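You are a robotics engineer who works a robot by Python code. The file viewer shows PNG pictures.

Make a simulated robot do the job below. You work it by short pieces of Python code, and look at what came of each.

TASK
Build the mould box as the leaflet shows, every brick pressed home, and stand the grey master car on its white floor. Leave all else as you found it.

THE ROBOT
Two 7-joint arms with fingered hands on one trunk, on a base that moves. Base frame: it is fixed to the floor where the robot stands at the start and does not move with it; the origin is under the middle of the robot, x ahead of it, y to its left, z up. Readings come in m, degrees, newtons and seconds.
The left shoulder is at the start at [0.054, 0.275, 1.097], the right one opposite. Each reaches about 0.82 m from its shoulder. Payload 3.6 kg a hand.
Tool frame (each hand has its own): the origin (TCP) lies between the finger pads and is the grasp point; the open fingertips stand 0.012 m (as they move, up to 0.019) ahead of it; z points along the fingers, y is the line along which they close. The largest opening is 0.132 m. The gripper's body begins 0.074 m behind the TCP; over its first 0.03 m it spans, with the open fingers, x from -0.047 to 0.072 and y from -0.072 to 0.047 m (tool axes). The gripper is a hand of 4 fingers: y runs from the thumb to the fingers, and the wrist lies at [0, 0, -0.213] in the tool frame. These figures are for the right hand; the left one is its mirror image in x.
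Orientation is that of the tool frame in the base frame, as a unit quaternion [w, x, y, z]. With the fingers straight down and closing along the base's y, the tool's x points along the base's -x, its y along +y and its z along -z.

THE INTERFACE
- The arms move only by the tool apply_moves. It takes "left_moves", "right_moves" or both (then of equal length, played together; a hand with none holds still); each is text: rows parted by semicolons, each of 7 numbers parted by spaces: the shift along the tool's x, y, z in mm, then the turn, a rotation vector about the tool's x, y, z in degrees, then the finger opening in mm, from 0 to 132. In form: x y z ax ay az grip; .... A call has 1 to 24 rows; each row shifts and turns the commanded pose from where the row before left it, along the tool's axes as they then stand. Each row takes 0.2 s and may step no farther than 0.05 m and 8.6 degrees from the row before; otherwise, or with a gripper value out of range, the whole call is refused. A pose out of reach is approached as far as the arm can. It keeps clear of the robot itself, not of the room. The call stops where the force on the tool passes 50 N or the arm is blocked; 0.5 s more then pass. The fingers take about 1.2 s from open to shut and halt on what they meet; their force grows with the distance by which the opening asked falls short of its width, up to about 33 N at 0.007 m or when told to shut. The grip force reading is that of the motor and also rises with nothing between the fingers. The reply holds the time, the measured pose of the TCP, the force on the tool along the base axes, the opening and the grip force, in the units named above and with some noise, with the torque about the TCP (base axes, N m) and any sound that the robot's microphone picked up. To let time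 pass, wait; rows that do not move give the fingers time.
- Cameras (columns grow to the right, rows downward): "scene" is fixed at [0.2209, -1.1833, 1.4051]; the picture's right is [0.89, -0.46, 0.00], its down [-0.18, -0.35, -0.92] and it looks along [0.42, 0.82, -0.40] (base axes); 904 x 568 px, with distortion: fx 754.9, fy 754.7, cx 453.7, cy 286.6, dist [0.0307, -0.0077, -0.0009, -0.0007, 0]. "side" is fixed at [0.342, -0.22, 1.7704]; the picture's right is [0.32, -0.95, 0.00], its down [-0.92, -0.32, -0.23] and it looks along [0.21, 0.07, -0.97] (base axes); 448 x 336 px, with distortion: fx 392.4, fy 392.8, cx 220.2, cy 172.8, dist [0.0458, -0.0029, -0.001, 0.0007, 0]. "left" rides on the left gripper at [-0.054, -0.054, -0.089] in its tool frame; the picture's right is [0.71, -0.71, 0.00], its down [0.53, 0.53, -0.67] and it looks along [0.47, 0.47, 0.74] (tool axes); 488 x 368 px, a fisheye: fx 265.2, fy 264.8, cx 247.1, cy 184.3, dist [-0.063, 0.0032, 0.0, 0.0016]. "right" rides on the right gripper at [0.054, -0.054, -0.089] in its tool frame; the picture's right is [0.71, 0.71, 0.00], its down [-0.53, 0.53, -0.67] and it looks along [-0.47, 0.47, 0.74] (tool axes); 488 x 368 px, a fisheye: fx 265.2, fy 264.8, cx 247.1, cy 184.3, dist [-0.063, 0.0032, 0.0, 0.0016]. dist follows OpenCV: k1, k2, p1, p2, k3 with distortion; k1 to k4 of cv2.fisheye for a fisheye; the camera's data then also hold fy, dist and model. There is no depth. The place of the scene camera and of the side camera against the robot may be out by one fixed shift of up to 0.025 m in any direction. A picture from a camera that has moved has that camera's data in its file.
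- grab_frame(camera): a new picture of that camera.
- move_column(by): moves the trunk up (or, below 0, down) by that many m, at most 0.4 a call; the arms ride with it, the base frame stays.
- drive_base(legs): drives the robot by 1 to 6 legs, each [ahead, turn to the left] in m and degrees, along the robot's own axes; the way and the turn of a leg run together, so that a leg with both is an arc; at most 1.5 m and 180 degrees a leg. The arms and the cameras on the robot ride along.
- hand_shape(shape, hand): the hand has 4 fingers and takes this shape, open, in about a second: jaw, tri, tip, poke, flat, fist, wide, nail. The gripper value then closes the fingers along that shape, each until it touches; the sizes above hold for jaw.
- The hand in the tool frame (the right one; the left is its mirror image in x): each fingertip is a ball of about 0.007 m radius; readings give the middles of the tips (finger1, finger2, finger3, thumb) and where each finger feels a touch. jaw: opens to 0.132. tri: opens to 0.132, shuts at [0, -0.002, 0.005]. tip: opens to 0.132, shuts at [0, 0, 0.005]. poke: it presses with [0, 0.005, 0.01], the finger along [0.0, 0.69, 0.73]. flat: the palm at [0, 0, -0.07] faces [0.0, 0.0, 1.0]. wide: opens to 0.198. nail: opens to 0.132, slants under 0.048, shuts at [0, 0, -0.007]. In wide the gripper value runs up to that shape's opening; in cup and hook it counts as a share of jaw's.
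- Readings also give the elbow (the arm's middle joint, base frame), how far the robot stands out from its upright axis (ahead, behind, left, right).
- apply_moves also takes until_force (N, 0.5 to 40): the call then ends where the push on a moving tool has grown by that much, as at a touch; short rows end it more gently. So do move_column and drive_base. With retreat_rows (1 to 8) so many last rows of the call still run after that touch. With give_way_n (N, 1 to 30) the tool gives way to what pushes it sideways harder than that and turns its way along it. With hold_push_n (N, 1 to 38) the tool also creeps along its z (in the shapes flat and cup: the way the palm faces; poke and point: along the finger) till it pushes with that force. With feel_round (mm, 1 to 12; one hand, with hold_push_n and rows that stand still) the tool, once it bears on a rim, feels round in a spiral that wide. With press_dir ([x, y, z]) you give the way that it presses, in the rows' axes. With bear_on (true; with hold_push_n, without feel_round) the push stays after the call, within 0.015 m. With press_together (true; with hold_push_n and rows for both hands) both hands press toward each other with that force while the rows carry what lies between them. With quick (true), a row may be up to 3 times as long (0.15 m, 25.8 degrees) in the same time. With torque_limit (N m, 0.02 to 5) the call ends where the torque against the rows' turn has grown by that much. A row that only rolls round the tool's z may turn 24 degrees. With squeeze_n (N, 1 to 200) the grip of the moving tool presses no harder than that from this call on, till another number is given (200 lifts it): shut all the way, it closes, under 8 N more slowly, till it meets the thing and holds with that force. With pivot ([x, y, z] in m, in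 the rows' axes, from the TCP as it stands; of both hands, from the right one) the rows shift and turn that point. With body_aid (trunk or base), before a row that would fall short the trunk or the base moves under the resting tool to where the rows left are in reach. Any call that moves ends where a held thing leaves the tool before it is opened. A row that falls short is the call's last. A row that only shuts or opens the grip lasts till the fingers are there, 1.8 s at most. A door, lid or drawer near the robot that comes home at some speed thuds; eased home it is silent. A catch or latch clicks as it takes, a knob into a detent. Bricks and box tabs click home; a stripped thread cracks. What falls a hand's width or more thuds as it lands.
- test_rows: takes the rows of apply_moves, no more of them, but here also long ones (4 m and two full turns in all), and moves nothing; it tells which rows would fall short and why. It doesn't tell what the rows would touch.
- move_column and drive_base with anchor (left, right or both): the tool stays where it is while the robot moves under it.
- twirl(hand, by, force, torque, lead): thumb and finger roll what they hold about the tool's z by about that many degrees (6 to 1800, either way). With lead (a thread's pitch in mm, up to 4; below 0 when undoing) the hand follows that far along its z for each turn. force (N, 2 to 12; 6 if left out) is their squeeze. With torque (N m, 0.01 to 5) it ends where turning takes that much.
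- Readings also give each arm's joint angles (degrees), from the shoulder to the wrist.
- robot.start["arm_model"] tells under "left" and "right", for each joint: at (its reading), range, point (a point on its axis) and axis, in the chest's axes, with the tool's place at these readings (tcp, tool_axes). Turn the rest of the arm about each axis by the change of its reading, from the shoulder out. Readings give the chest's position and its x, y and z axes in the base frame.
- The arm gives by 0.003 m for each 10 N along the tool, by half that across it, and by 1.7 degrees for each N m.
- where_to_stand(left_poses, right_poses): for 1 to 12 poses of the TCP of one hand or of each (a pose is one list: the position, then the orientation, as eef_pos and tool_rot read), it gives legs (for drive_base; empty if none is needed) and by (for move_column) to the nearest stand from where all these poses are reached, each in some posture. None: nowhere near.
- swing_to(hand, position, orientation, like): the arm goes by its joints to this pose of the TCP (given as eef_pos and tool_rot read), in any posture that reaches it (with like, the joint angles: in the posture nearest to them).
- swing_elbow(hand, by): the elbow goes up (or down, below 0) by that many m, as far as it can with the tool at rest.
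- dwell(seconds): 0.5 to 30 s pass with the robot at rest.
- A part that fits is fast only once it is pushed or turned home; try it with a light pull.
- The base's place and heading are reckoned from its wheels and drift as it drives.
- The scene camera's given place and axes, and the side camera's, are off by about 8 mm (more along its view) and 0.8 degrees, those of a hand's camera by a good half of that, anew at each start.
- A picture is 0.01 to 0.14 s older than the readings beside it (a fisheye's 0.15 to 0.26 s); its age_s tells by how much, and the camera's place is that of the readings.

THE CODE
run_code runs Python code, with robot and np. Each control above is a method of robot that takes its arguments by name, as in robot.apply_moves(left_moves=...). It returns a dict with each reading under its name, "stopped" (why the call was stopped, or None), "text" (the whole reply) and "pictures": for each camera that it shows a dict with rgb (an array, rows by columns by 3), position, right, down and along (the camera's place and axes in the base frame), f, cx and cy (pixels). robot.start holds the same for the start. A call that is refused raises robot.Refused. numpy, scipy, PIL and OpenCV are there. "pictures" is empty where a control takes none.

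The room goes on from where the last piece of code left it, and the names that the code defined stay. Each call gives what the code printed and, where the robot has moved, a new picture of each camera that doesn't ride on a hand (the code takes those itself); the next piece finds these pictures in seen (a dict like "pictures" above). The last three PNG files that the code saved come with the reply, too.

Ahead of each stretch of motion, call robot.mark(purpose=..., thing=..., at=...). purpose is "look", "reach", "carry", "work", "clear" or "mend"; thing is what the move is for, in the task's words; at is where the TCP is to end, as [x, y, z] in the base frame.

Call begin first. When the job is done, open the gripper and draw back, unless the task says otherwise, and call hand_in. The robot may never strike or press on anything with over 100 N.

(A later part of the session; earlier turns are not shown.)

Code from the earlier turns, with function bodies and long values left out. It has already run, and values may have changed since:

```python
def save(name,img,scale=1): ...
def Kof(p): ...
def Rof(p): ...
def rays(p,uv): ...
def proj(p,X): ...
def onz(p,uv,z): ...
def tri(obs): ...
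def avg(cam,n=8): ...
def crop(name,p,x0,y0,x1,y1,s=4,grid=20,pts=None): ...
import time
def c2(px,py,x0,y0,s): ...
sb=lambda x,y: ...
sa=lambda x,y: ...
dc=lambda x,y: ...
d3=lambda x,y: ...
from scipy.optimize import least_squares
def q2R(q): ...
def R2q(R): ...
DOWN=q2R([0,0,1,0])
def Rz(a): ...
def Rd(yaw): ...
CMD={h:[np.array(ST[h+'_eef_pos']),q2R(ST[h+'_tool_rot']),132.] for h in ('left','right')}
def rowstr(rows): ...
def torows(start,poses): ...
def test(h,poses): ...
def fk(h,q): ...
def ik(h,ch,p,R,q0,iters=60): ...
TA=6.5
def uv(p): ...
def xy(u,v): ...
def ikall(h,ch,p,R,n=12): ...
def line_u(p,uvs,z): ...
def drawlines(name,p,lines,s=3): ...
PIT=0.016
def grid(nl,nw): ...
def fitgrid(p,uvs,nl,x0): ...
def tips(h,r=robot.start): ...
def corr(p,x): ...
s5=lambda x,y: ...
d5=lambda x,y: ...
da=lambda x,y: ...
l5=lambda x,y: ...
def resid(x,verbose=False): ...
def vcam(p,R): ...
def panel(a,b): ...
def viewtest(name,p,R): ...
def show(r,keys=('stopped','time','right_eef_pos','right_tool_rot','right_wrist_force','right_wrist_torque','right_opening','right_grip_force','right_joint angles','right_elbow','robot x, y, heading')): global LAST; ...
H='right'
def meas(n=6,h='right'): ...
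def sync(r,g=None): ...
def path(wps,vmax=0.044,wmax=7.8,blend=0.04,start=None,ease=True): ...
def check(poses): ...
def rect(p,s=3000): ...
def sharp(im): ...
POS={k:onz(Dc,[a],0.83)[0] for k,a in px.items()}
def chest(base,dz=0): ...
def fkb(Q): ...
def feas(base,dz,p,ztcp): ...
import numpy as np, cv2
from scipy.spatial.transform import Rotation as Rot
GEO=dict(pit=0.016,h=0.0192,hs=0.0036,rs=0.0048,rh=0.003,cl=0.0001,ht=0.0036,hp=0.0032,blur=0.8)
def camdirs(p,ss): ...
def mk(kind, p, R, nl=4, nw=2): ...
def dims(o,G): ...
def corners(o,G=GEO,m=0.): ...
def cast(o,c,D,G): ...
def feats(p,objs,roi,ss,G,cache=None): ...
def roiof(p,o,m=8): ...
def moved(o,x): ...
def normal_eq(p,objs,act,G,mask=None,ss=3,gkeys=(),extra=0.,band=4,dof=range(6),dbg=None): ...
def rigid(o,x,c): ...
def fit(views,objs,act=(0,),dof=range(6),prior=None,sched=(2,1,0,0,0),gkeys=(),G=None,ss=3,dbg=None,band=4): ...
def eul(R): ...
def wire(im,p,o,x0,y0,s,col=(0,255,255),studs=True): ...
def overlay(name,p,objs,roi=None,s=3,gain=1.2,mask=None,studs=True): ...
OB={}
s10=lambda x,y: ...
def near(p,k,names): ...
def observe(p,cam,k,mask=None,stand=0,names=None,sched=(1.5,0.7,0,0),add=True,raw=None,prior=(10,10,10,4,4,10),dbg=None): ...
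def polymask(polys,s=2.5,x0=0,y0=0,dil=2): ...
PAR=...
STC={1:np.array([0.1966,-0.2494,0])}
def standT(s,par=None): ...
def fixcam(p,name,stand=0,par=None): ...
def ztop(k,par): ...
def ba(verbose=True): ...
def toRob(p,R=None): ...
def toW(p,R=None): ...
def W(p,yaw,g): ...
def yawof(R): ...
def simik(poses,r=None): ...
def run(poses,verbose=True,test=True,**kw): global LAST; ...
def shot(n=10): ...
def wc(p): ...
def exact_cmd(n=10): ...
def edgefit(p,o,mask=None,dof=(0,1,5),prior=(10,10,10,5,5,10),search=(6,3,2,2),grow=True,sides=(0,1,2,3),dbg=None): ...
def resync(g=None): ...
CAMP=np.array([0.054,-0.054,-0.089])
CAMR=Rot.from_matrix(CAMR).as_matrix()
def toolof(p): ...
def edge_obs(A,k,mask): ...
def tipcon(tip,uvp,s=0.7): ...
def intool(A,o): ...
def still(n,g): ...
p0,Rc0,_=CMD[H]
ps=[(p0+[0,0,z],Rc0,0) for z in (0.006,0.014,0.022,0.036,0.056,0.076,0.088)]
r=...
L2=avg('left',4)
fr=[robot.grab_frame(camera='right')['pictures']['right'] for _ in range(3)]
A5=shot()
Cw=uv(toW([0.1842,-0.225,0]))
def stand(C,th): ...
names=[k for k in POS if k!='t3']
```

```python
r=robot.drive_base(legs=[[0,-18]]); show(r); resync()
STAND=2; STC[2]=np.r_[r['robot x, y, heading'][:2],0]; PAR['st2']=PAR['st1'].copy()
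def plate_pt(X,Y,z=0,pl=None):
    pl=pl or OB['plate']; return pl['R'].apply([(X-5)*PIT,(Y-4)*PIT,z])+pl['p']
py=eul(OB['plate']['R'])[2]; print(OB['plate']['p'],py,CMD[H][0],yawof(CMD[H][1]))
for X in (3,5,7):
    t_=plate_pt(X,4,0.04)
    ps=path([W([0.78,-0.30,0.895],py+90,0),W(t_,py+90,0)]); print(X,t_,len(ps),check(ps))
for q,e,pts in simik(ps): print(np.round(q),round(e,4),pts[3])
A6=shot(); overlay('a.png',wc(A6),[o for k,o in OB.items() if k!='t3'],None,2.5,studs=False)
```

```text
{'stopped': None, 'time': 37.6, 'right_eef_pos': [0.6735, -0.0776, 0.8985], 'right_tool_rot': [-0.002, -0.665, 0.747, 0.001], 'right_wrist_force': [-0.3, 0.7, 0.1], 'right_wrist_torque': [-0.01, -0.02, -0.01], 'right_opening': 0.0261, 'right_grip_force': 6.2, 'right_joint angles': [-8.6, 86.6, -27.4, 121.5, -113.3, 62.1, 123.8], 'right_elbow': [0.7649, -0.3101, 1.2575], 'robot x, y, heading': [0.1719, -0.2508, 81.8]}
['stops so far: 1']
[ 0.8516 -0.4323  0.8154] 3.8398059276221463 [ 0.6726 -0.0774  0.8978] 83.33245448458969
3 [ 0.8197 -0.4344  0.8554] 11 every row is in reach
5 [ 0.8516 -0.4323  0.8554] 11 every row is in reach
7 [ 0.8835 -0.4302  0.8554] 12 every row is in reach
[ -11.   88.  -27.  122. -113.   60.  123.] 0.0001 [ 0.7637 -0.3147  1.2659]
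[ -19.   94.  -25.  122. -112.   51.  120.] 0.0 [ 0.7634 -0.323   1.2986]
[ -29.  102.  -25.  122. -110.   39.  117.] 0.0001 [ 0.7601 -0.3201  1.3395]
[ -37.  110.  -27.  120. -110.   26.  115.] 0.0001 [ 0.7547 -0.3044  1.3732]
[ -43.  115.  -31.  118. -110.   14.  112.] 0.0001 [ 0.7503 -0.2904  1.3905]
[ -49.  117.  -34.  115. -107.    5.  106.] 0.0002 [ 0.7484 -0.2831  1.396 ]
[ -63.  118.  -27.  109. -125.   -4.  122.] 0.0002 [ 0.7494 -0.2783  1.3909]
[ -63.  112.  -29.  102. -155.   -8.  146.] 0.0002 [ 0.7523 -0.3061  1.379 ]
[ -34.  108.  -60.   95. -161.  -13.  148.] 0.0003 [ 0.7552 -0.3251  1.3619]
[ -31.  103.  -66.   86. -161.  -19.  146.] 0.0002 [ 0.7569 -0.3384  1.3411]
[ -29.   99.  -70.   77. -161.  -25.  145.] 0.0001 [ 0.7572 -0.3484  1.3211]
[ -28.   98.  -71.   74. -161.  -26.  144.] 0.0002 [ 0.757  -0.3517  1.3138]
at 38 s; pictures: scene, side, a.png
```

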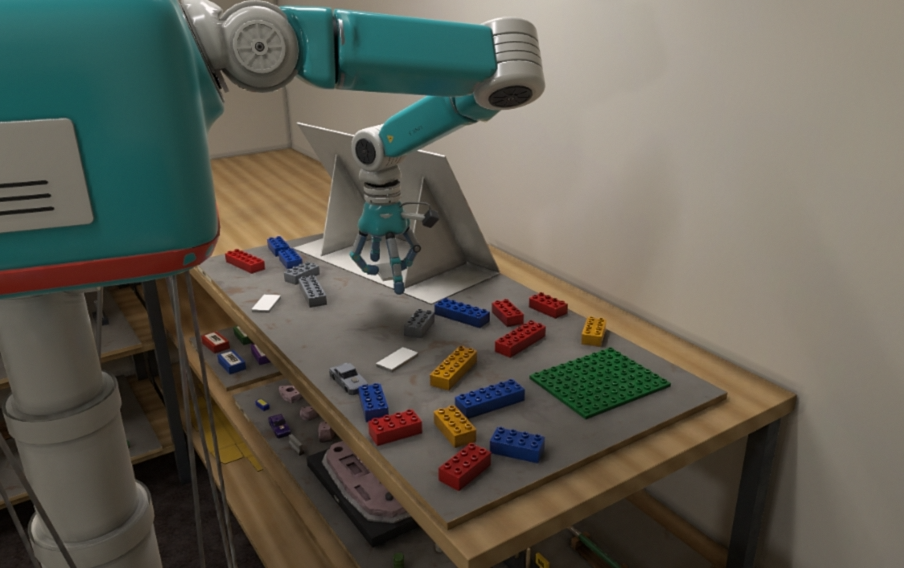

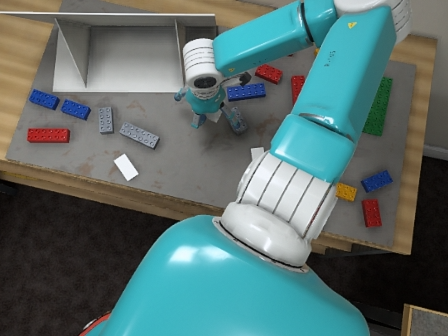

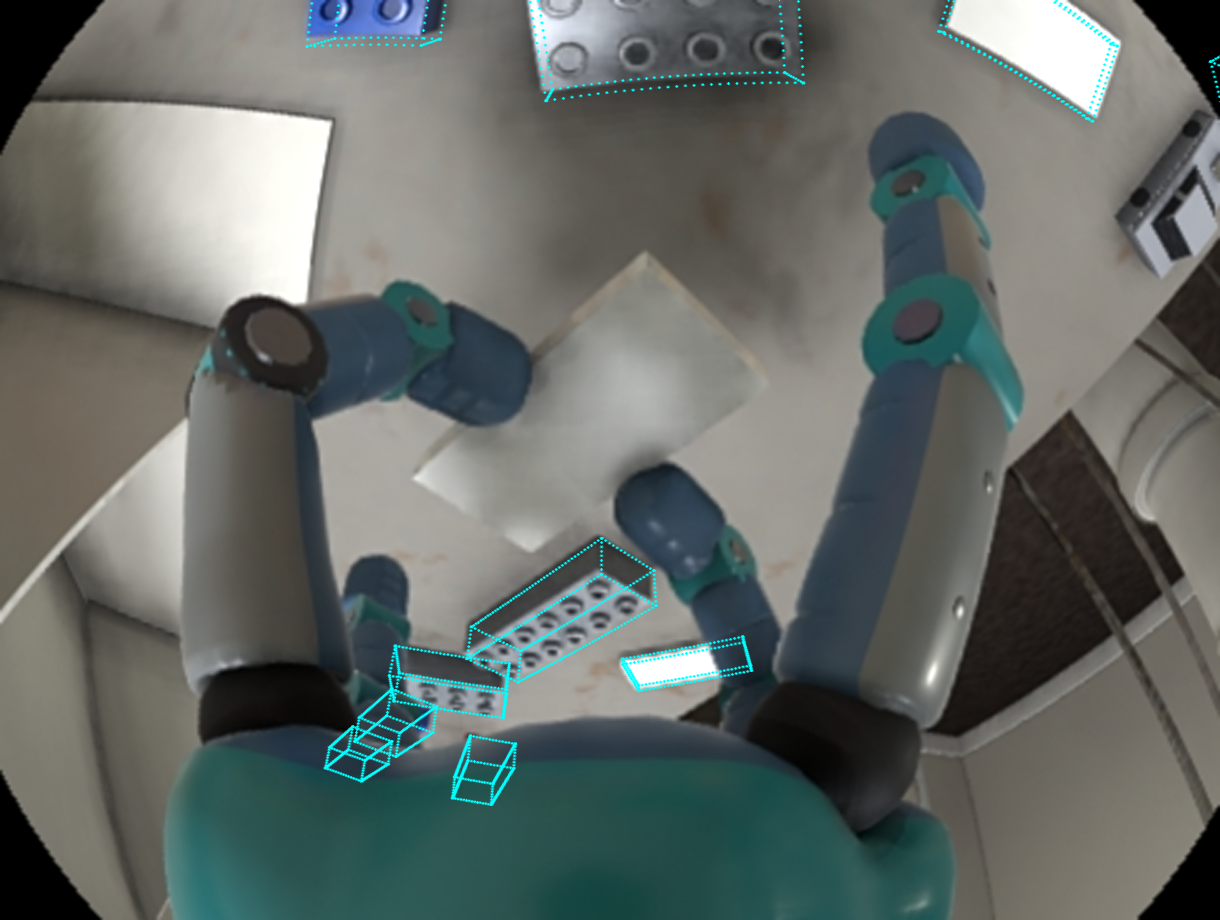

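```python
CH=(np.array(LAST['chest position']),np.array(LAST['chest axes']).T)
def swivel(q,p,R,steps,dq=4,ch=None):
    ch=ch or CH; out=[]; prev=None
    for s in range(abs(steps)):
        tp_,tR,pts,axs=fk('right',q); J=np.vstack([np.cross(axs,tp_-pts).T,0.3*axs.T]); n=np.linalg.svd(J)[2][-1]
        if prev is None:
            dz=(fk('right',q+n)[2][3]-pts[3])[2]; n=n*np.sign(dz)*np.sign(steps)
        elif n@prev<0: n=-n
        prev=n; q2,e,P_=ik('right',ch,p,R,q+n*dq)
        if e>1e-3 or np.abs(q2-q).max()<0.3: break
        q=q2; out.append((q,P_[3]))
    return out
q0=np.array(LAST['right_joint angles']); sw=swivel(q0,CMD[H][0],CMD[H][1],-50)
for q,e in sw[::4]: print(np.round(q),e)
def simq(q,poses,ch=None):
    out=[]
    for p,R,g in poses:
        q,e,pts=ik('right',ch or CH,p,R,q); out.append((q,e,pts))
    return out
for zt in (1.19,1.14,1.10):
    q=min(sw,key=lambda a:abs(a[1][2]-zt))[0]; print('start',zt,np.round(q))
    for q,e,pts in simq(q,ps)[1::2]: print('   ',np.round(q),round(e,4),pts[3])
```

```text
[ -10.   85.  -25.  121. -114.   64.  123.] [ 0.7618 -0.3152  1.249 ]
[ -15.   77.  -15.  121. -116.   71.  119.] [ 0.7519 -0.3346  1.216 ]
[ -18.   69.   -7.  121. -120.   80.  114.] [ 0.735  -0.3516  1.1772]
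[ -19.   59.   -0.  121. -124.   88.  109.] [ 0.7114 -0.3624  1.1368]
[ -18.   50.    6.  121. -130.   96.  103.] [ 0.6824 -0.3658  1.0982]
[ -17.   41.   11.  121. -136.  104.   96.] [ 0.6499 -0.3614  1.0636]
[ -15.   32.   16.  121. -143.  110.   88.] [ 0.6157 -0.35    1.0347]
start 1.19 [ -18.   71.   -9.  121. -119.   78.  116.]
    [ -29.   75.   -2.  121. -117.   71.  110.] 0.0002 [ 0.7397 -0.3794  1.2175]
    [ -52.   77.   11.  119. -113.   59.   96.] 0.0 [ 0.7265 -0.4302  1.2676]
    [ -63.   66.   22.  114. -110.   59.   73.] 0.0001 [ 0.6863 -0.4887  1.2646]
    [ -63.   55.   29.  102. -108.   63.   51.] 0.0002 [ 0.6488 -0.5195  1.2354]
    [ -60.   54.   29.   84. -100.   61.   32.] 0.0 [ 0.6498 -0.515   1.2233]
    [-56.  54.  29.  73. -97.  61.  21.] 0.0001 [ 0.6553 -0.5054  1.2109]
start 1.14 [ -19.   59.   -0.  121. -124.   88.  109.]
    [ -29.   61.    6.  121. -122.   83.  103.] 0.0001 [ 0.7094 -0.3993  1.1601]
    [ -47.   62.   17.  120. -119.   74.   88.] 0.0002 [ 0.6932 -0.459   1.2029]
    [ -59.   59.   25.  114. -113.   66.   70.] 0.0002 [ 0.6694 -0.5001  1.2351]
    [ -63.   55.   29.  102. -107.   62.   51.] 0.0 [ 0.6504 -0.5188  1.2381]
    [ -60.   54.   29.   84. -100.   60.   32.] 0.0 [ 0.651  -0.5146  1.2255]
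    [-57.  54.  28.  73. -96.  61.  21.] 0.0001 [ 0.6563 -0.5052  1.2126]
start 1.1 [ -18.   50.    6.  121. -130.   96.  103.]
    [ -27.   51.   11.  122. -127.   92.   97.] 0.0001 [ 0.6803 -0.4038  1.118 ]
    [ -42.   52.   21.  120. -123.   84.   82.] 0.0001 [ 0.6651 -0.4654  1.1576]
    [ -54.   50.   29.  115. -118.   76.   65.] 0.0001 [ 0.6437 -0.507   1.191 ]
    [ -59.   49.   33.  103. -112.   70.   48.] 0.0002 [ 0.6316 -0.5232  1.2052]
    [ -57.   49.   34.   84. -106.   67.   30.] 0.0 [ 0.6365 -0.5169  1.1992]
    [ -54.   50.   34.   73. -103.   66.   20.] 0.0001 [ 0.6449 -0.5062  1.1913]
at 38 s; pictures: none, as the robot has not moved
```

```python
t_=plate_pt(5,4,0.030)
robot.mark(purpose='carry',thing='white floor tile',at=[float(v) for v in toRob(t_)])
r=robot.swing_elbow(hand='right',by=-0.14); show(r); resync()
ps=path([W([0.79,-0.32,0.892],py+90,0),W(t_+[0,-0.0,0.02],py+90,0),W(t_,py+90,0)],vmax=0.036); print(len(ps),check(ps))
for q,e,pts in simik(ps)[::2]: print(np.round(q),round(e,4),pts[3])
for p,R,g in ps: print(p)
```

```text
{'stopped': None, 'time': 39.2, 'right_eef_pos': [0.6731, -0.076, 0.8974], 'right_tool_rot': [-0.002, -0.664, 0.748, 0.001], 'right_wrist_force': [0.0, 0.4, 0.1], 'right_wrist_torque': [0.0, 0.0, 0.0], 'right_opening': 0.0261, 'right_grip_force': 5.7, 'right_joint angles': [-18.5, 53.6, 3.4, 120.5, -127.3, 93.4, 105.5], 'right_elbow': [0.6939, -0.3649, 1.1121], 'robot x, y, heading': [0.1718, -0.2509, 81.7]}
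['stops so far: 1']
14 every row is in reach
[ -20.   54.    4.  121. -127.   92.  104.] 0.0 [ 0.694  -0.3725  1.1166]
[ -33.   56.   12.  121. -124.   86.   95.] 0.0001 [ 0.6884 -0.4223  1.1453]
[ -46.   55.   21.  119. -121.   79.   83.] 0.0001 [ 0.6722 -0.4714  1.1787]
[ -56.   53.   27.  114. -116.   72.   68.] 0.0001 [ 0.6524 -0.506   1.2062]
[ -62.   51.   31.  106. -111.   67.   52.] 0.0001 [ 0.6362 -0.5259  1.2228]
[ -63.   49.   33.   93. -105.   64.   37.] 0.0002 [ 0.6285 -0.5316  1.2225]
[ -59.   49.   31.   81. -103.   62.   26.] 0.0001 [ 0.6298 -0.5252  1.2072]
[ 0.6763 -0.0843  0.8977]
[ 0.6876 -0.1055  0.8972]
[ 0.7039 -0.1361  0.8964]
[ 0.7208 -0.1679  0.8956]
[ 0.7373 -0.1989  0.8948]
[ 0.7542 -0.2307  0.8941]
[ 0.7707 -0.2617  0.8933]
[ 0.7872 -0.2926  0.8922]
[ 0.8043 -0.3239  0.8886]
[ 0.8212 -0.3541  0.8823]
[ 0.8386 -0.3848  0.875 ]
[ 0.8531 -0.4105  0.8642]
[ 0.8604 -0.4235  0.8521]
[ 0.8612 -0.4248  0.8454]
at 39 s; pictures: scene, side
```

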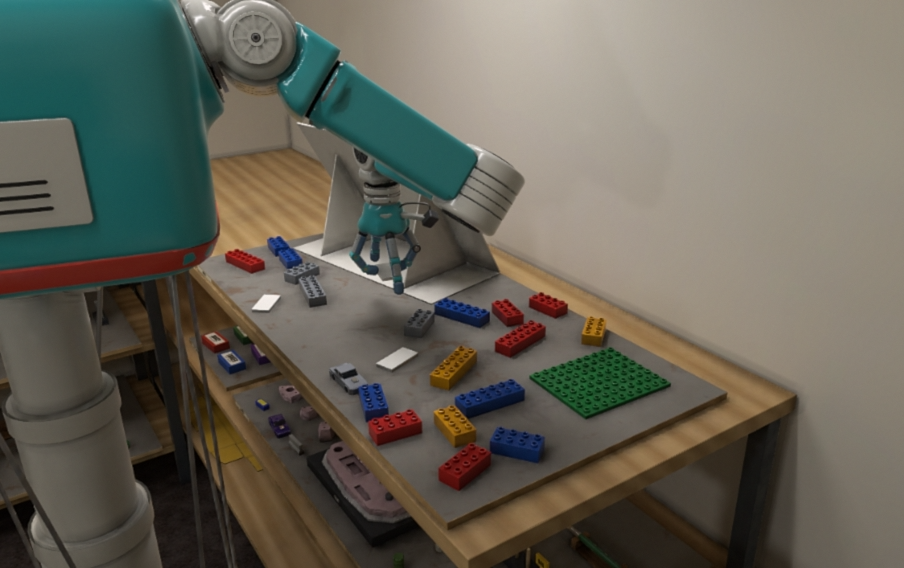

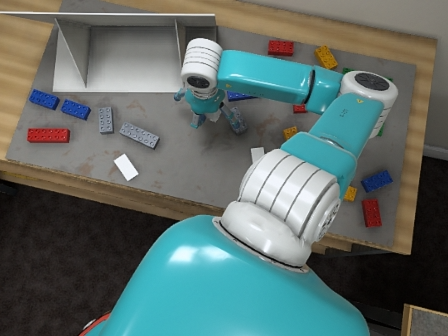

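```python
r=run(ps); print(r['right_fingertips'],[l for l in r['text'].split('\n') if 'touch' in l])
B1=shot(); overlay('a.png',wc(B1),[o for k,o in OB.items() if k!='t3'],None,2.5,studs=False)
crop('b.png',B1,100,20,400,300,4,grid=0)
```

```text
{'stopped': None, 'time': 42.5, 'right_eef_pos': [0.859, -0.4254, 0.8457], 'right_tool_rot': [-0.001, 0.734, -0.679, 0.0], 'right_wrist_force': [0.8, -0.2, 0.5], 'right_wrist_torque': [-0.02, -0.01, 0.01], 'right_opening': 0.0261, 'right_grip_force': 6.2, 'right_joint angles': [-54.1, 42.0, 38.1, 80.6, -110.5, 68.8, 22.8], 'right_elbow': [0.6098, -0.5215, 1.1741], 'robot x, y, heading': [0.1719, -0.251, 81.8]}
["right joints allow a turn about the tool's z of: [180.0, -190.0]", 'stops so far: 1']
[[0.0759, 0.0007, 0.0041], [0.0005, 0.0189, -0.0069], [-0.0762, -0.0008, 0.004], [-0.0005, -0.0207, -0.007]] ['right_touch: [-, [-0.0001, 0.0145, -0.0005], -, [0.0, -0.0158, -0.0013]]']
at 42 s; pictures: scene, side, a.png, b.png
```

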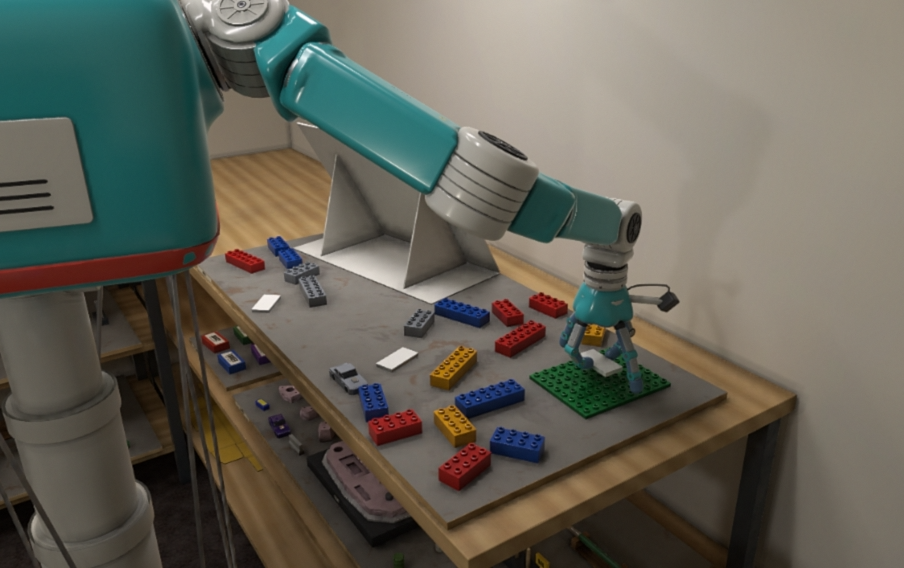

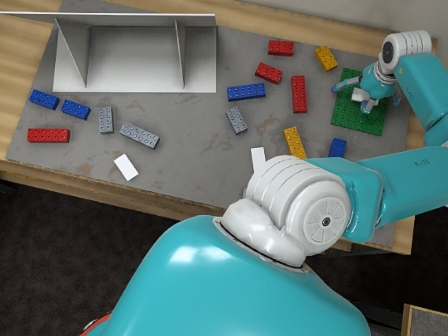

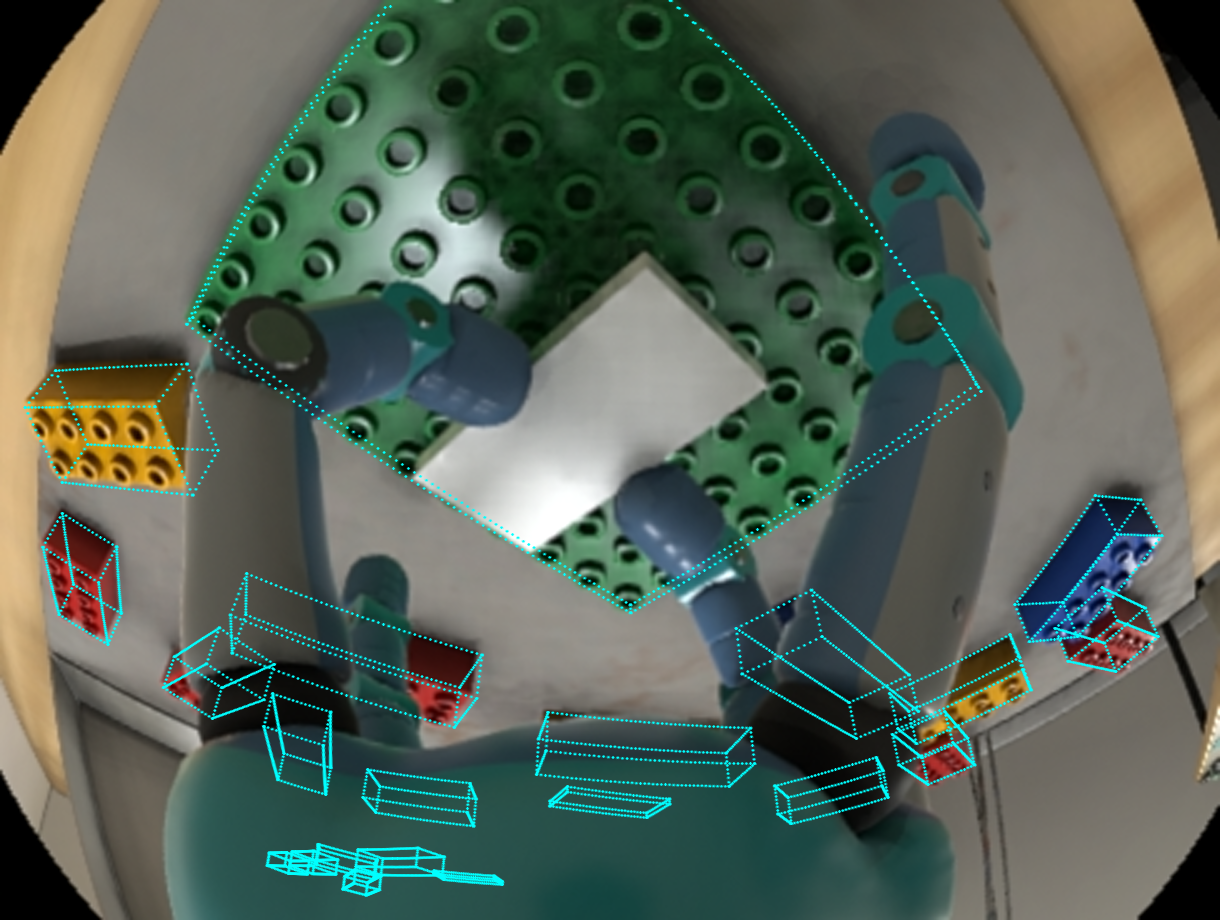

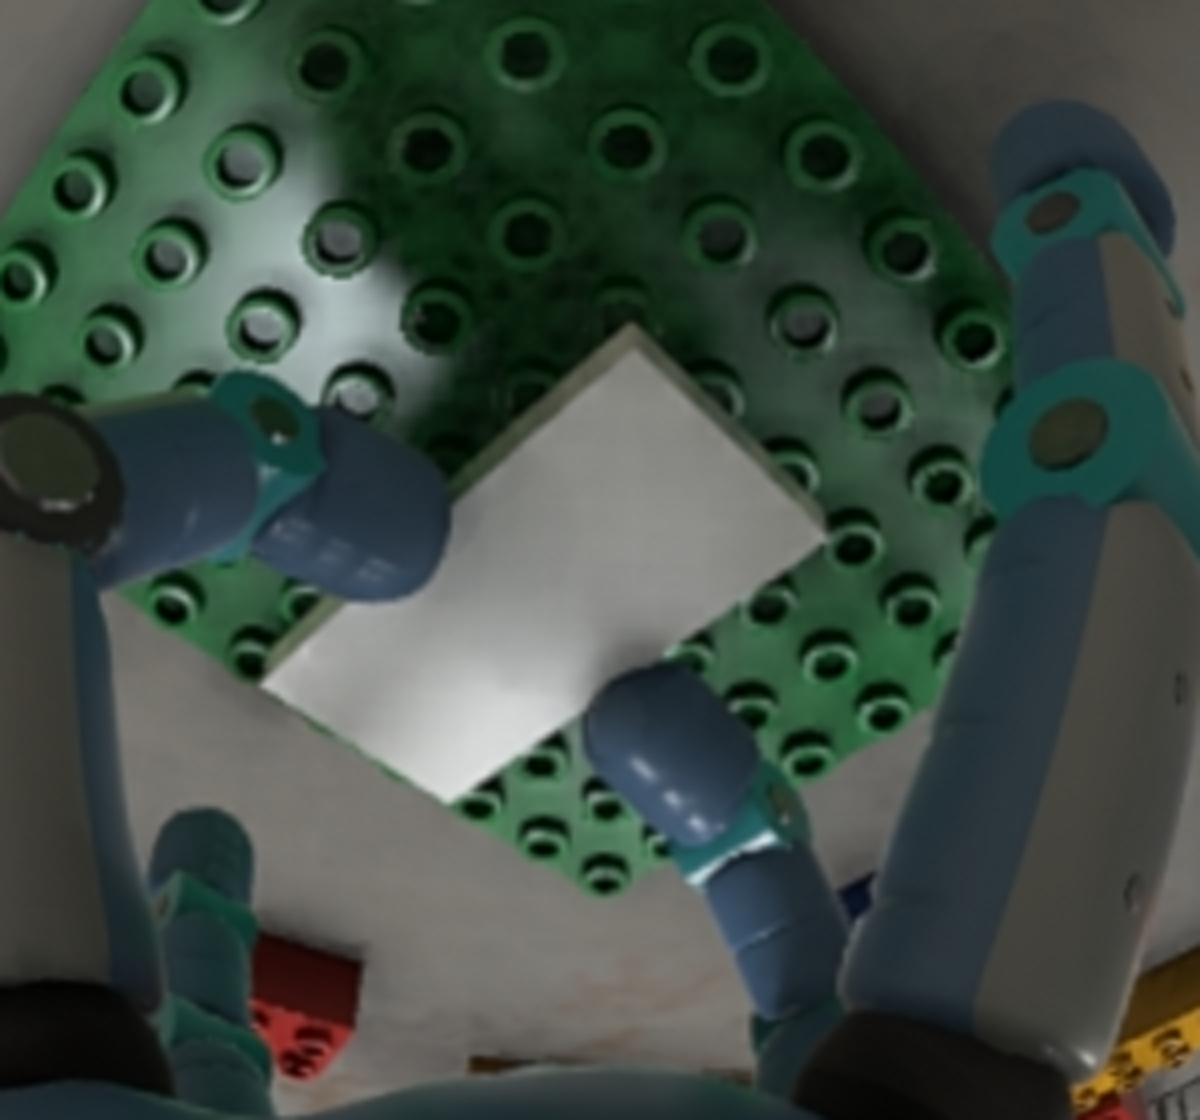

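```python
src2=r'''
def studfeats(e,d,sh,G,ss):
    inv=1/d[:,2]; ta=(G['hs']-e[2])*inv; tb=(0-e[2])*inv; rs=G['rs']
    rx=e[0]+ta*d[:,0]; ry=e[1]+ta*d[:,1]; r2=rx*rx+ry*ry; bx=e[0]+tb*d[:,0]; by=e[1]+tb*d[:,1]
    hole=r2<G['rh']**2; top=(r2<rs**2)&~hole
    tf=(G['hs']-G['hd']-e[2])*inv; floor=hole&((e[0]+tf*d[:,0])**2+(e[1]+tf*d[:,1])**2<G['rh']**2); wall=hole&~floor
    A=d[:,0]**2+d[:,1]**2+1e-12; tc=-(e[0]*d[:,0]+e[1]*d[:,1])/A; q=rs**2-((e[0]+tc*d[:,0])**2+(e[1]+tc*d[:,1])**2); ts=tc-np.sqrt(np.maximum(q,0)/A)
    side=(q>0)&(ts>ta)&(ts<tb); bg=~(side|top|hole); nx=(e[0]+ts*d[:,0])/rs; ny=(e[1]+ts*d[:,1])/rs
    rr=np.sqrt(r2)+1e-9; cx=rx/rr; cy=ry/rr; bx=bx/.008; by=by/.008; rho=(rr-(rs+G['rh'])/2)/(rs-G['rh'])*2; ao=np.exp(-np.maximum(np.hypot(bx,by)*.008-rs,0)/.0012)
    fs=[bg*f for f in (1,bx,by,bx*by,bx*bx,by*by,ao)]+[side*f for f in (1,nx,ny)]+[top*f for f in (1,cx,cy,rho*rho,rho*rho*cx,rho*rho*cy)]+[floor*1,wall*1,wall*cx,wall*cy]
    Fm=np.stack(fs,-1).astype(np.float32).reshape(sh[0]//ss,ss,sh[1]//ss,ss,-1).mean((1,3))
    return cv2.GaussianBlur(Fm,(0,0),G['blur']), (np.hypot(rx,ry)<.0068)|(np.hypot(bx,by)*.008<.0064)
def studfit(p,c,R,mask,G=GEO,ss=3,iters=(1.5,0.7,0,0),minvis=0.7):
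    Rm=R.as_matrix(); Hh,Ww=p['rgb'].shape[:2]
    if (c-p['position'])@p['along']<0.02: return None
    a=np.linspace(0,2*np.pi,12); q=proj(p,np.vstack([np.c_[np.cos(a)*.008,np.sin(a)*.008,a*0+z]@Rm.T+c for z in (0,G['hs'])]))
    x0,y0=np.maximum(np.floor(q.min(0)).astype(int)-2,0); x1,y1=np.minimum(np.ceil(q.max(0)).astype(int)+3,[Ww,Hh])
    if x1-x0<8 or y1-y0<8 or q[:,0].mean()<5 or q[:,1].mean()<5 or q[:,0].mean()>Ww-5: return None
    Dc=camdirs(p,ss)[y0*ss:y1*ss,x0*ss:x1*ss]; sh=Dc.shape[:2]; d=Dc.reshape(-1,3)@(Rof(p).T@Rm).astype(np.float32)
    if d[:,2].max()>-0.15: return None
    I0=p['rgb'][y0:y1,x0:x1].astype(np.float32); M=~mask[y0:y1,x0:x1]; off=np.zeros(3); e0=Rm.T@(p['position']-c); mpp=np.linalg.norm(e0)/p['f']
    for ex in iters:
        G2=dict(G,blur=np.hypot(G['blur'],ex)); I=cv2.GaussianBlur(I0,(0,0),ex) if ex else I0
        Fm,reg=studfeats(e0-off,d,sh,G2,ss); reg=reg.reshape(sh[0]//ss,ss,-1,ss).mean((1,3))>.5; use=reg&M
        if use.sum()<minvis*reg.sum() or use.sum()<45: return None
        A=Fm[use].astype(float); Y=I[use].astype(float); w=np.ones(len(A))
        for it in range(3):
            Aw=A*w[:,None]; Pi=np.linalg.solve(Aw.T@A+0.03*np.eye(A.shape[1]),Aw.T); C=Pi@Y; r=Y-A@C; e=np.linalg.norm(r,axis=1); w=1/(1+(e/max(3*np.median(e),4))**2)
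        J=[]; h=mpp*.6
        for j in range(2):
            dd=np.eye(3)[j]*h; J.append((studfeats(e0-off-dd,d,sh,G2,ss)[0][use]-studfeats(e0-off+dd,d,sh,G2,ss)[0][use])@C/(2*h))
        J=np.stack(J,-1); J=J-(A@(Pi@J.reshape(len(A),-1))).reshape(J.shape); s2=np.sum(w*e**2)/w.sum()*6
        Hs=np.einsum('n,nci,ncj->ij',w,J,J)/s2+np.eye(2)/.003**2; x=np.linalg.solve(Hs,np.einsum('n,nci,nc->i',w,J,r)/s2)
        off[:2]+=np.clip(x*1.2,-.001,.001)
    X=c+Rm@(off+[0,0,G['hs']]); q0=proj(p,X)[0]; Jp=(proj(p,X+Rm.T[:2]*1e-4)-q0).T/1e-4
    cov=Jp@np.linalg.inv(Hs)@Jp.T+np.eye(2)*0.12**2
    return q0,np.linalg.cholesky(np.linalg.inv(cov)).T
def occmask(p,objs,grow=2):
    m=np.zeros(p['rgb'].shape[:2],np.uint8)
    for o in objs:
        c=corners(o,m=1e-6); pts=np.vstack([c*(1-t)+c[j]*t for j in ([1,2,3,0,5,6,7,4],) for t in (0,.25,.5,.75)])
        if ((pts-p['position'])@p['along']).min()<0.01: continue
        cv2.fillConvexPoly(m,cv2.convexHull(np.round(proj(p,pts)).astype(np.int32)),1)
    return cv2.dilate(m,cv2.getStructuringElement(2,(2*grow+1,2*grow+1)))>0 if grow else m>0
def studobs(p,o,Ls,mask,**kw):
    out=[]
    for L in Ls:
        s=studfit(p,o['R'].apply(L)+o['p'],o['R'],mask,**kw)
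        if s is not None: out.append((np.array(L)+[0,0,kw.get('G',GEO)['hs']],)+s)
    return out
def pnp(p,o,obs,prior=(10,10,10,5,5,10)):
    L=np.array([a[0] for a in obs]); q=np.array([a[1] for a in obs]); Wt=np.array([a[2] for a in obs])
    def f(x):
        o2=moved(o,x); return np.r_[np.einsum('nij,nj->ni',Wt,proj(p,o2['R'].apply(L)+o2['p'])-q).ravel(),x/np.array(prior)]
    s=least_squares(f,np.zeros(6),loss='soft_l1',f_scale=1.5); s=least_squares(f,s.x,loss='cauchy',f_scale=2.); o2=moved(o,s.x)
    e=proj(p,o2['R'].apply(L)+o2['p'])-q; Hs=s.jac.T@s.jac
    return o2,dict(tot=s.x,n=len(obs),med=float(np.median(np.linalg.norm(e,axis=1))),sd=np.sqrt(np.diag(np.linalg.inv(Hs))),H=Hs,e=e,q=q)
def brief(inf): return {k:(np.round(v,2) if not isinstance(v,(int,list)) else v) for k,v in inf.items() if k in('tot','n','med','sd','rms','err','last')}
'''
exec(src2); GEO['hd']=0.003
PALM=[[(165,920),(170,780),(200,740),(420,735),(600,712),(750,730),(950,820),(960,920)]]
MH=polymask(PALM+[[(185,400),(215,320),(260,292),(320,300),(380,292),(400,278),(450,298),(500,320),(533,360),(530,405),(495,430),(410,400),(318,420),(350,570),(380,552),(410,575),(425,745),(190,745),(180,600)],[(612,495),(640,462),(685,465),(755,545),(785,640),(740,735),(690,630),(625,545)],[(865,150),(900,110),(950,125),(987,180),(995,290),(1025,400),(990,530),(945,715),(920,790),(740,730),(775,650),(872,375),(860,335),(880,280)]])
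p=wc(B1)
# first guess of the held tile from its corners
c4=np.array([c2(*a,100,20,4) for a in ((632,350),(828,538),(445,803),(262,686))])
t0=mk('tile',*toW(CMD[H][0]+[0,0,0.001],Rz(yawof(CMD[H][1]))))
from scipy.optimize import linear_sum_assignment as lsa
def cornerfit(p,o,c4):
    i,j=lsa(np.linalg.norm(proj(p,corners(o)[:4])[:,None]-c4[None],axis=2))
    s=least_squares(lambda x:np.r_[(proj(p,corners(moved(o,x))[:4])[i]-c4[j]).ravel(),x*.02],np.zeros(6)); return moved(o,s.x)
t0=cornerfit(p,t0,c4)
th,inf=edgefit(p,t0,MH,dof=range(6),search=(2,1.5,1.5),grow=False); print(th['p'],eul(th['R']),brief(inf)); pt,Rt=intool(B1,th); print(pt,eul(Rt))
t=time.time(); mask=MH|occmask(p,[th]); pl=OB['plate']
for it in range(2):
    obs=studobs(p,pl,grid(10,8),mask); pl,inf=pnp(p,pl,obs); print(pl['p'],eul(pl['R']),brief(inf),time.time()-t)
im=overlay(None,p,[th,pl],(60,0,420,260),4,mask=mask)
for q,e in zip(inf['q'],inf['e']): a=(q-[60,0]+.5)*4; cv2.line(im,tuple(a.astype(int)),tuple((a+e*40).astype(int)),(255,0,0),2)
save('a.png',im)
```

```text
[ 0.851  -0.431   0.8463] [-0.2843  0.3458 93.3133] {'tot': array([ 0.28, -0.56,  0.72, -0.36,  0.31,  0.15,  0.  ]), 'n': [29, 44, 29, 40], 'rms': np.float64(0.08), 'sd': array([0.13, 0.11, 0.25, 0.23, 0.3 , 0.13])}
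[-0.0005 -0.001  -0.0011] [ 179.7644   -0.3004 -179.6512]
[ 0.8527 -0.4325  0.8165] [-0.4203 -0.0856  3.4615] {'tot': array([ 1.07, -0.23,  1.12, -0.41, -0.11, -0.38]), 'n': 33, 'med': np.float64(0.21), 'sd': array([0.02, 0.03, 0.05, 0.08, 0.05, 0.03])} 4.594505786895752
[ 0.8527 -0.4325  0.8166] [-0.4957 -0.1307  3.451 ] {'tot': array([ 0.  , -0.  ,  0.07, -0.07, -0.05, -0.01]), 'n': 33, 'med': np.float64(0.23), 'sd': array([0.03, 0.03, 0.05, 0.07, 0.05, 0.03])} 9.371562004089355
at 42 s; pictures: a.png
```

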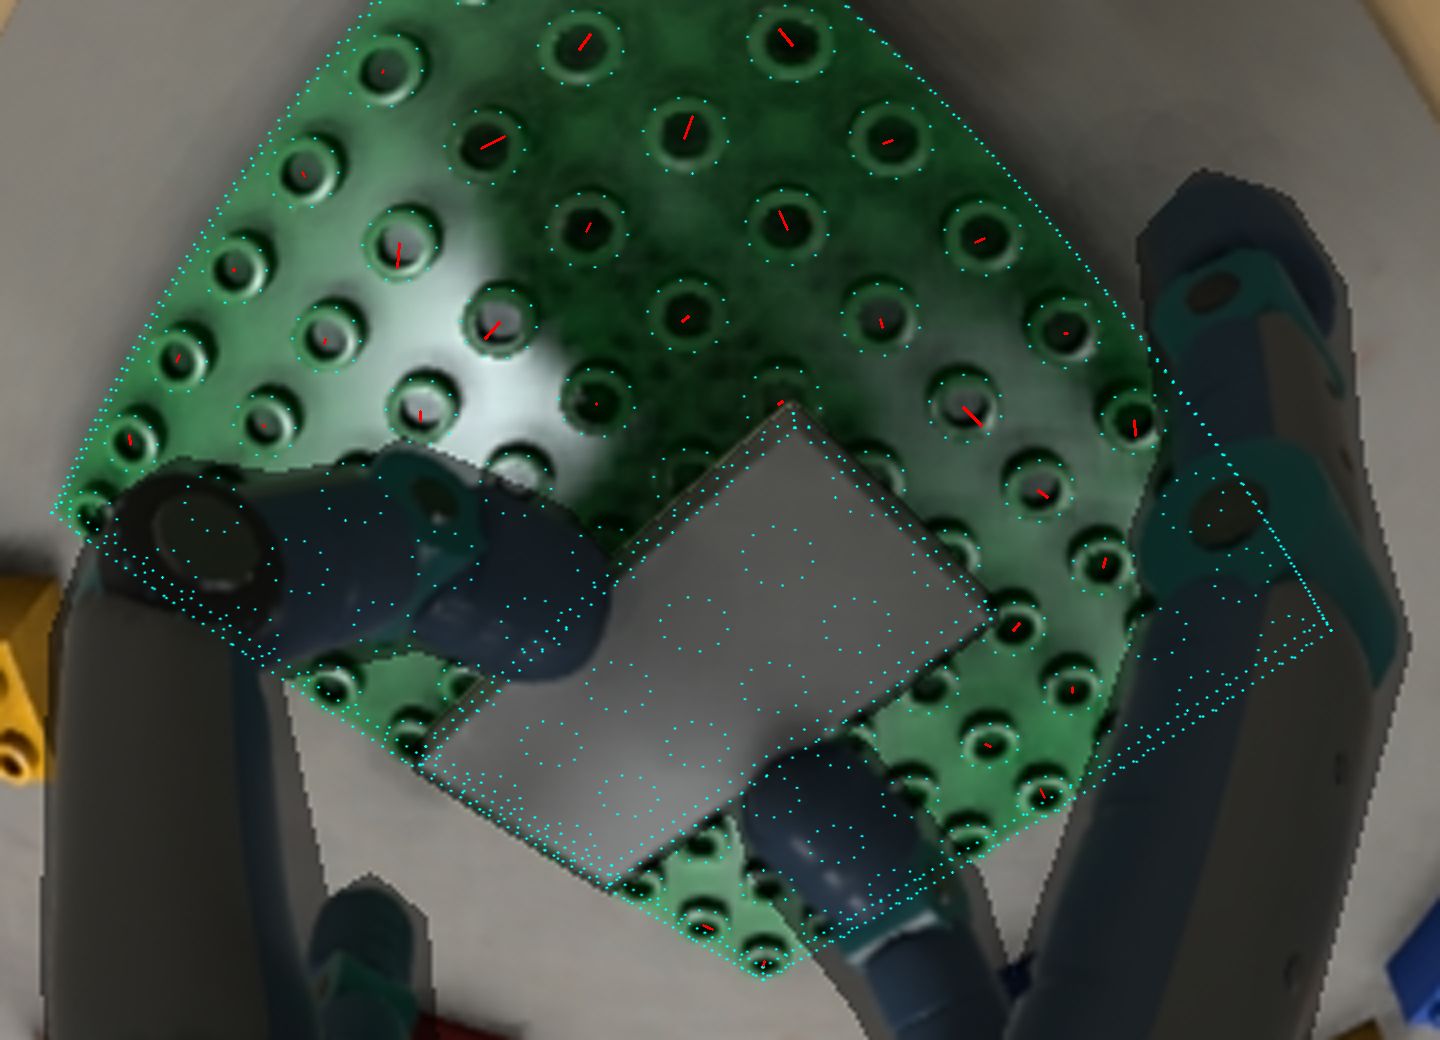

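```python
def relpose(pl,o,X,Y,ang):
    """o against its place on the plate: mm along plate X, Y, height of its top over the plate's top; tilts and turn in degrees"""
    d=pl['R'].inv().apply(o['p']-plate_pt(X,Y,0,pl))*1e3; Rr=pl['R'].inv()*o['R']; e=eul(Rr)
    if abs((e[2]-ang+180)%360-180)>90: Rr=Rr*Rz(180)
    return d,(Rr*Rz(-ang)).as_rotvec(degrees=True)
def aim(A,pl,o,X,Y,ang,ztop,tilt=1.0,off=(0,0)):
    """commanded pose that brings o's top to height ztop (m) over its place"""
    d,rv=relpose(pl,o,X,Y,ang); pt,Rt=intool(A,o); ppl,Rpl=intool(A,pl); p0,Rc0,_=A['cmd']
    rv=rv*[tilt,tilt,1]; dR=Rot.from_rotvec(-Rpl.apply(rv),degrees=True)
    des=pt+Rpl.apply(np.array([off[0],off[1],ztop])-d*1e-3)
    return p0+Rc0.apply(des-dR.apply(pt)),Rc0*dR
print(relpose(pl,th,5,4,90))
p1,R1_=aim(B1,pl,th,5,4,90,0.013,tilt=0.5); print(p1-CMD[H][0],eul(R1_*DOWN.inv()))
ps=path([(p1,R1_,0)],vmax=0.008,blend=0.004); r=run(ps)
def held_pred(A,pt,Rt,kind,nl=4):
    p=wc(A); base=dict(A); base['position']=CAMP.copy(); base['right'],base['down'],base['along']=CAMR.T; b=corr(base,PAR['right']); T_=Rof(p)@Rof(b).T
    return mk(kind,T_@(pt-b['position'])+p['position'],Rot.from_matrix(T_)*Rt,nl)
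B2=shot(); p=wc(B2); th2,inf=edgefit(p,held_pred(B2,pt,Rt,'tile'),MH,dof=range(6),search=(2,1.5,1.5),grow=False); print(brief(inf))
mask=MH|occmask(p,[th2]); pl2=pl
for it in range(2):
    obs=studobs(p,pl2,grid(10,8),mask); pl2,inf=pnp(p,pl2,obs); print(pl2['p'],eul(pl2['R']),brief(inf))
print(relpose(pl2,th2,5,4,90))
overlay('a.png',p,[th2,pl2],(60,0,420,260),4)
```

```text
(array([-1.5375,  1.3855, 29.6635]), array([ 0.1494, -0.1526, -0.1371]))
[ 0.0017 -0.0014 -0.0166] [ 0.0777  0.0745 94.7193]
{'stopped': None, 'time': 43.6, 'right_eef_pos': [0.8625, -0.4261, 0.8297], 'right_tool_rot': [0.0, 0.736, -0.677, 0.0], 'right_wrist_force': [-0.4, -0.7, 0.7], 'right_wrist_torque': [-0.02, -0.03, -0.01], 'right_opening': 0.0261, 'right_grip_force': 5.9, 'right_joint angles': [-51.9, 41.9, 36.4, 77.0, -111.1, 67.2, 20.7], 'right_elbow': [0.6164, -0.5158, 1.1634], 'robot x, y, heading': [0.1719, -0.251, 81.8]}
["right joints allow a turn about the tool's z of: [180.0, -190.0]", 'stops so far: 1']
{'tot': array([ 0.2 , -0.11,  0.29,  0.01, -0.18, -0.01,  0.  ]), 'n': [29, 44, 29, 40], 'rms': np.float64(0.07), 'sd': array([0.13, 0.11, 0.24, 0.21, 0.29, 0.12])}
[ 0.8541 -0.4325  0.817 ] [-0.9568 -0.1837  3.2004] {'tot': array([ 1.41,  0.07,  0.36, -0.46, -0.08, -0.25]), 'n': 34, 'med': np.float64(0.41), 'sd': array([0.03, 0.04, 0.07, 0.09, 0.06, 0.03])}
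[ 0.8542 -0.4323  0.8164] [-0.2747 -0.3067  3.3262] {'tot': array([ 0.13,  0.12, -0.6 ,  0.69, -0.08,  0.13]), 'n': 36, 'med': np.float64(0.25), 'sd': array([0.02, 0.04, 0.06, 0.06, 0.05, 0.03])}
(array([-0.129 , -0.3776, 13.5514]), array([ 0.0907, -0.251 ,  0.3804]))
at 44 s; pictures: scene, side, a.png
```

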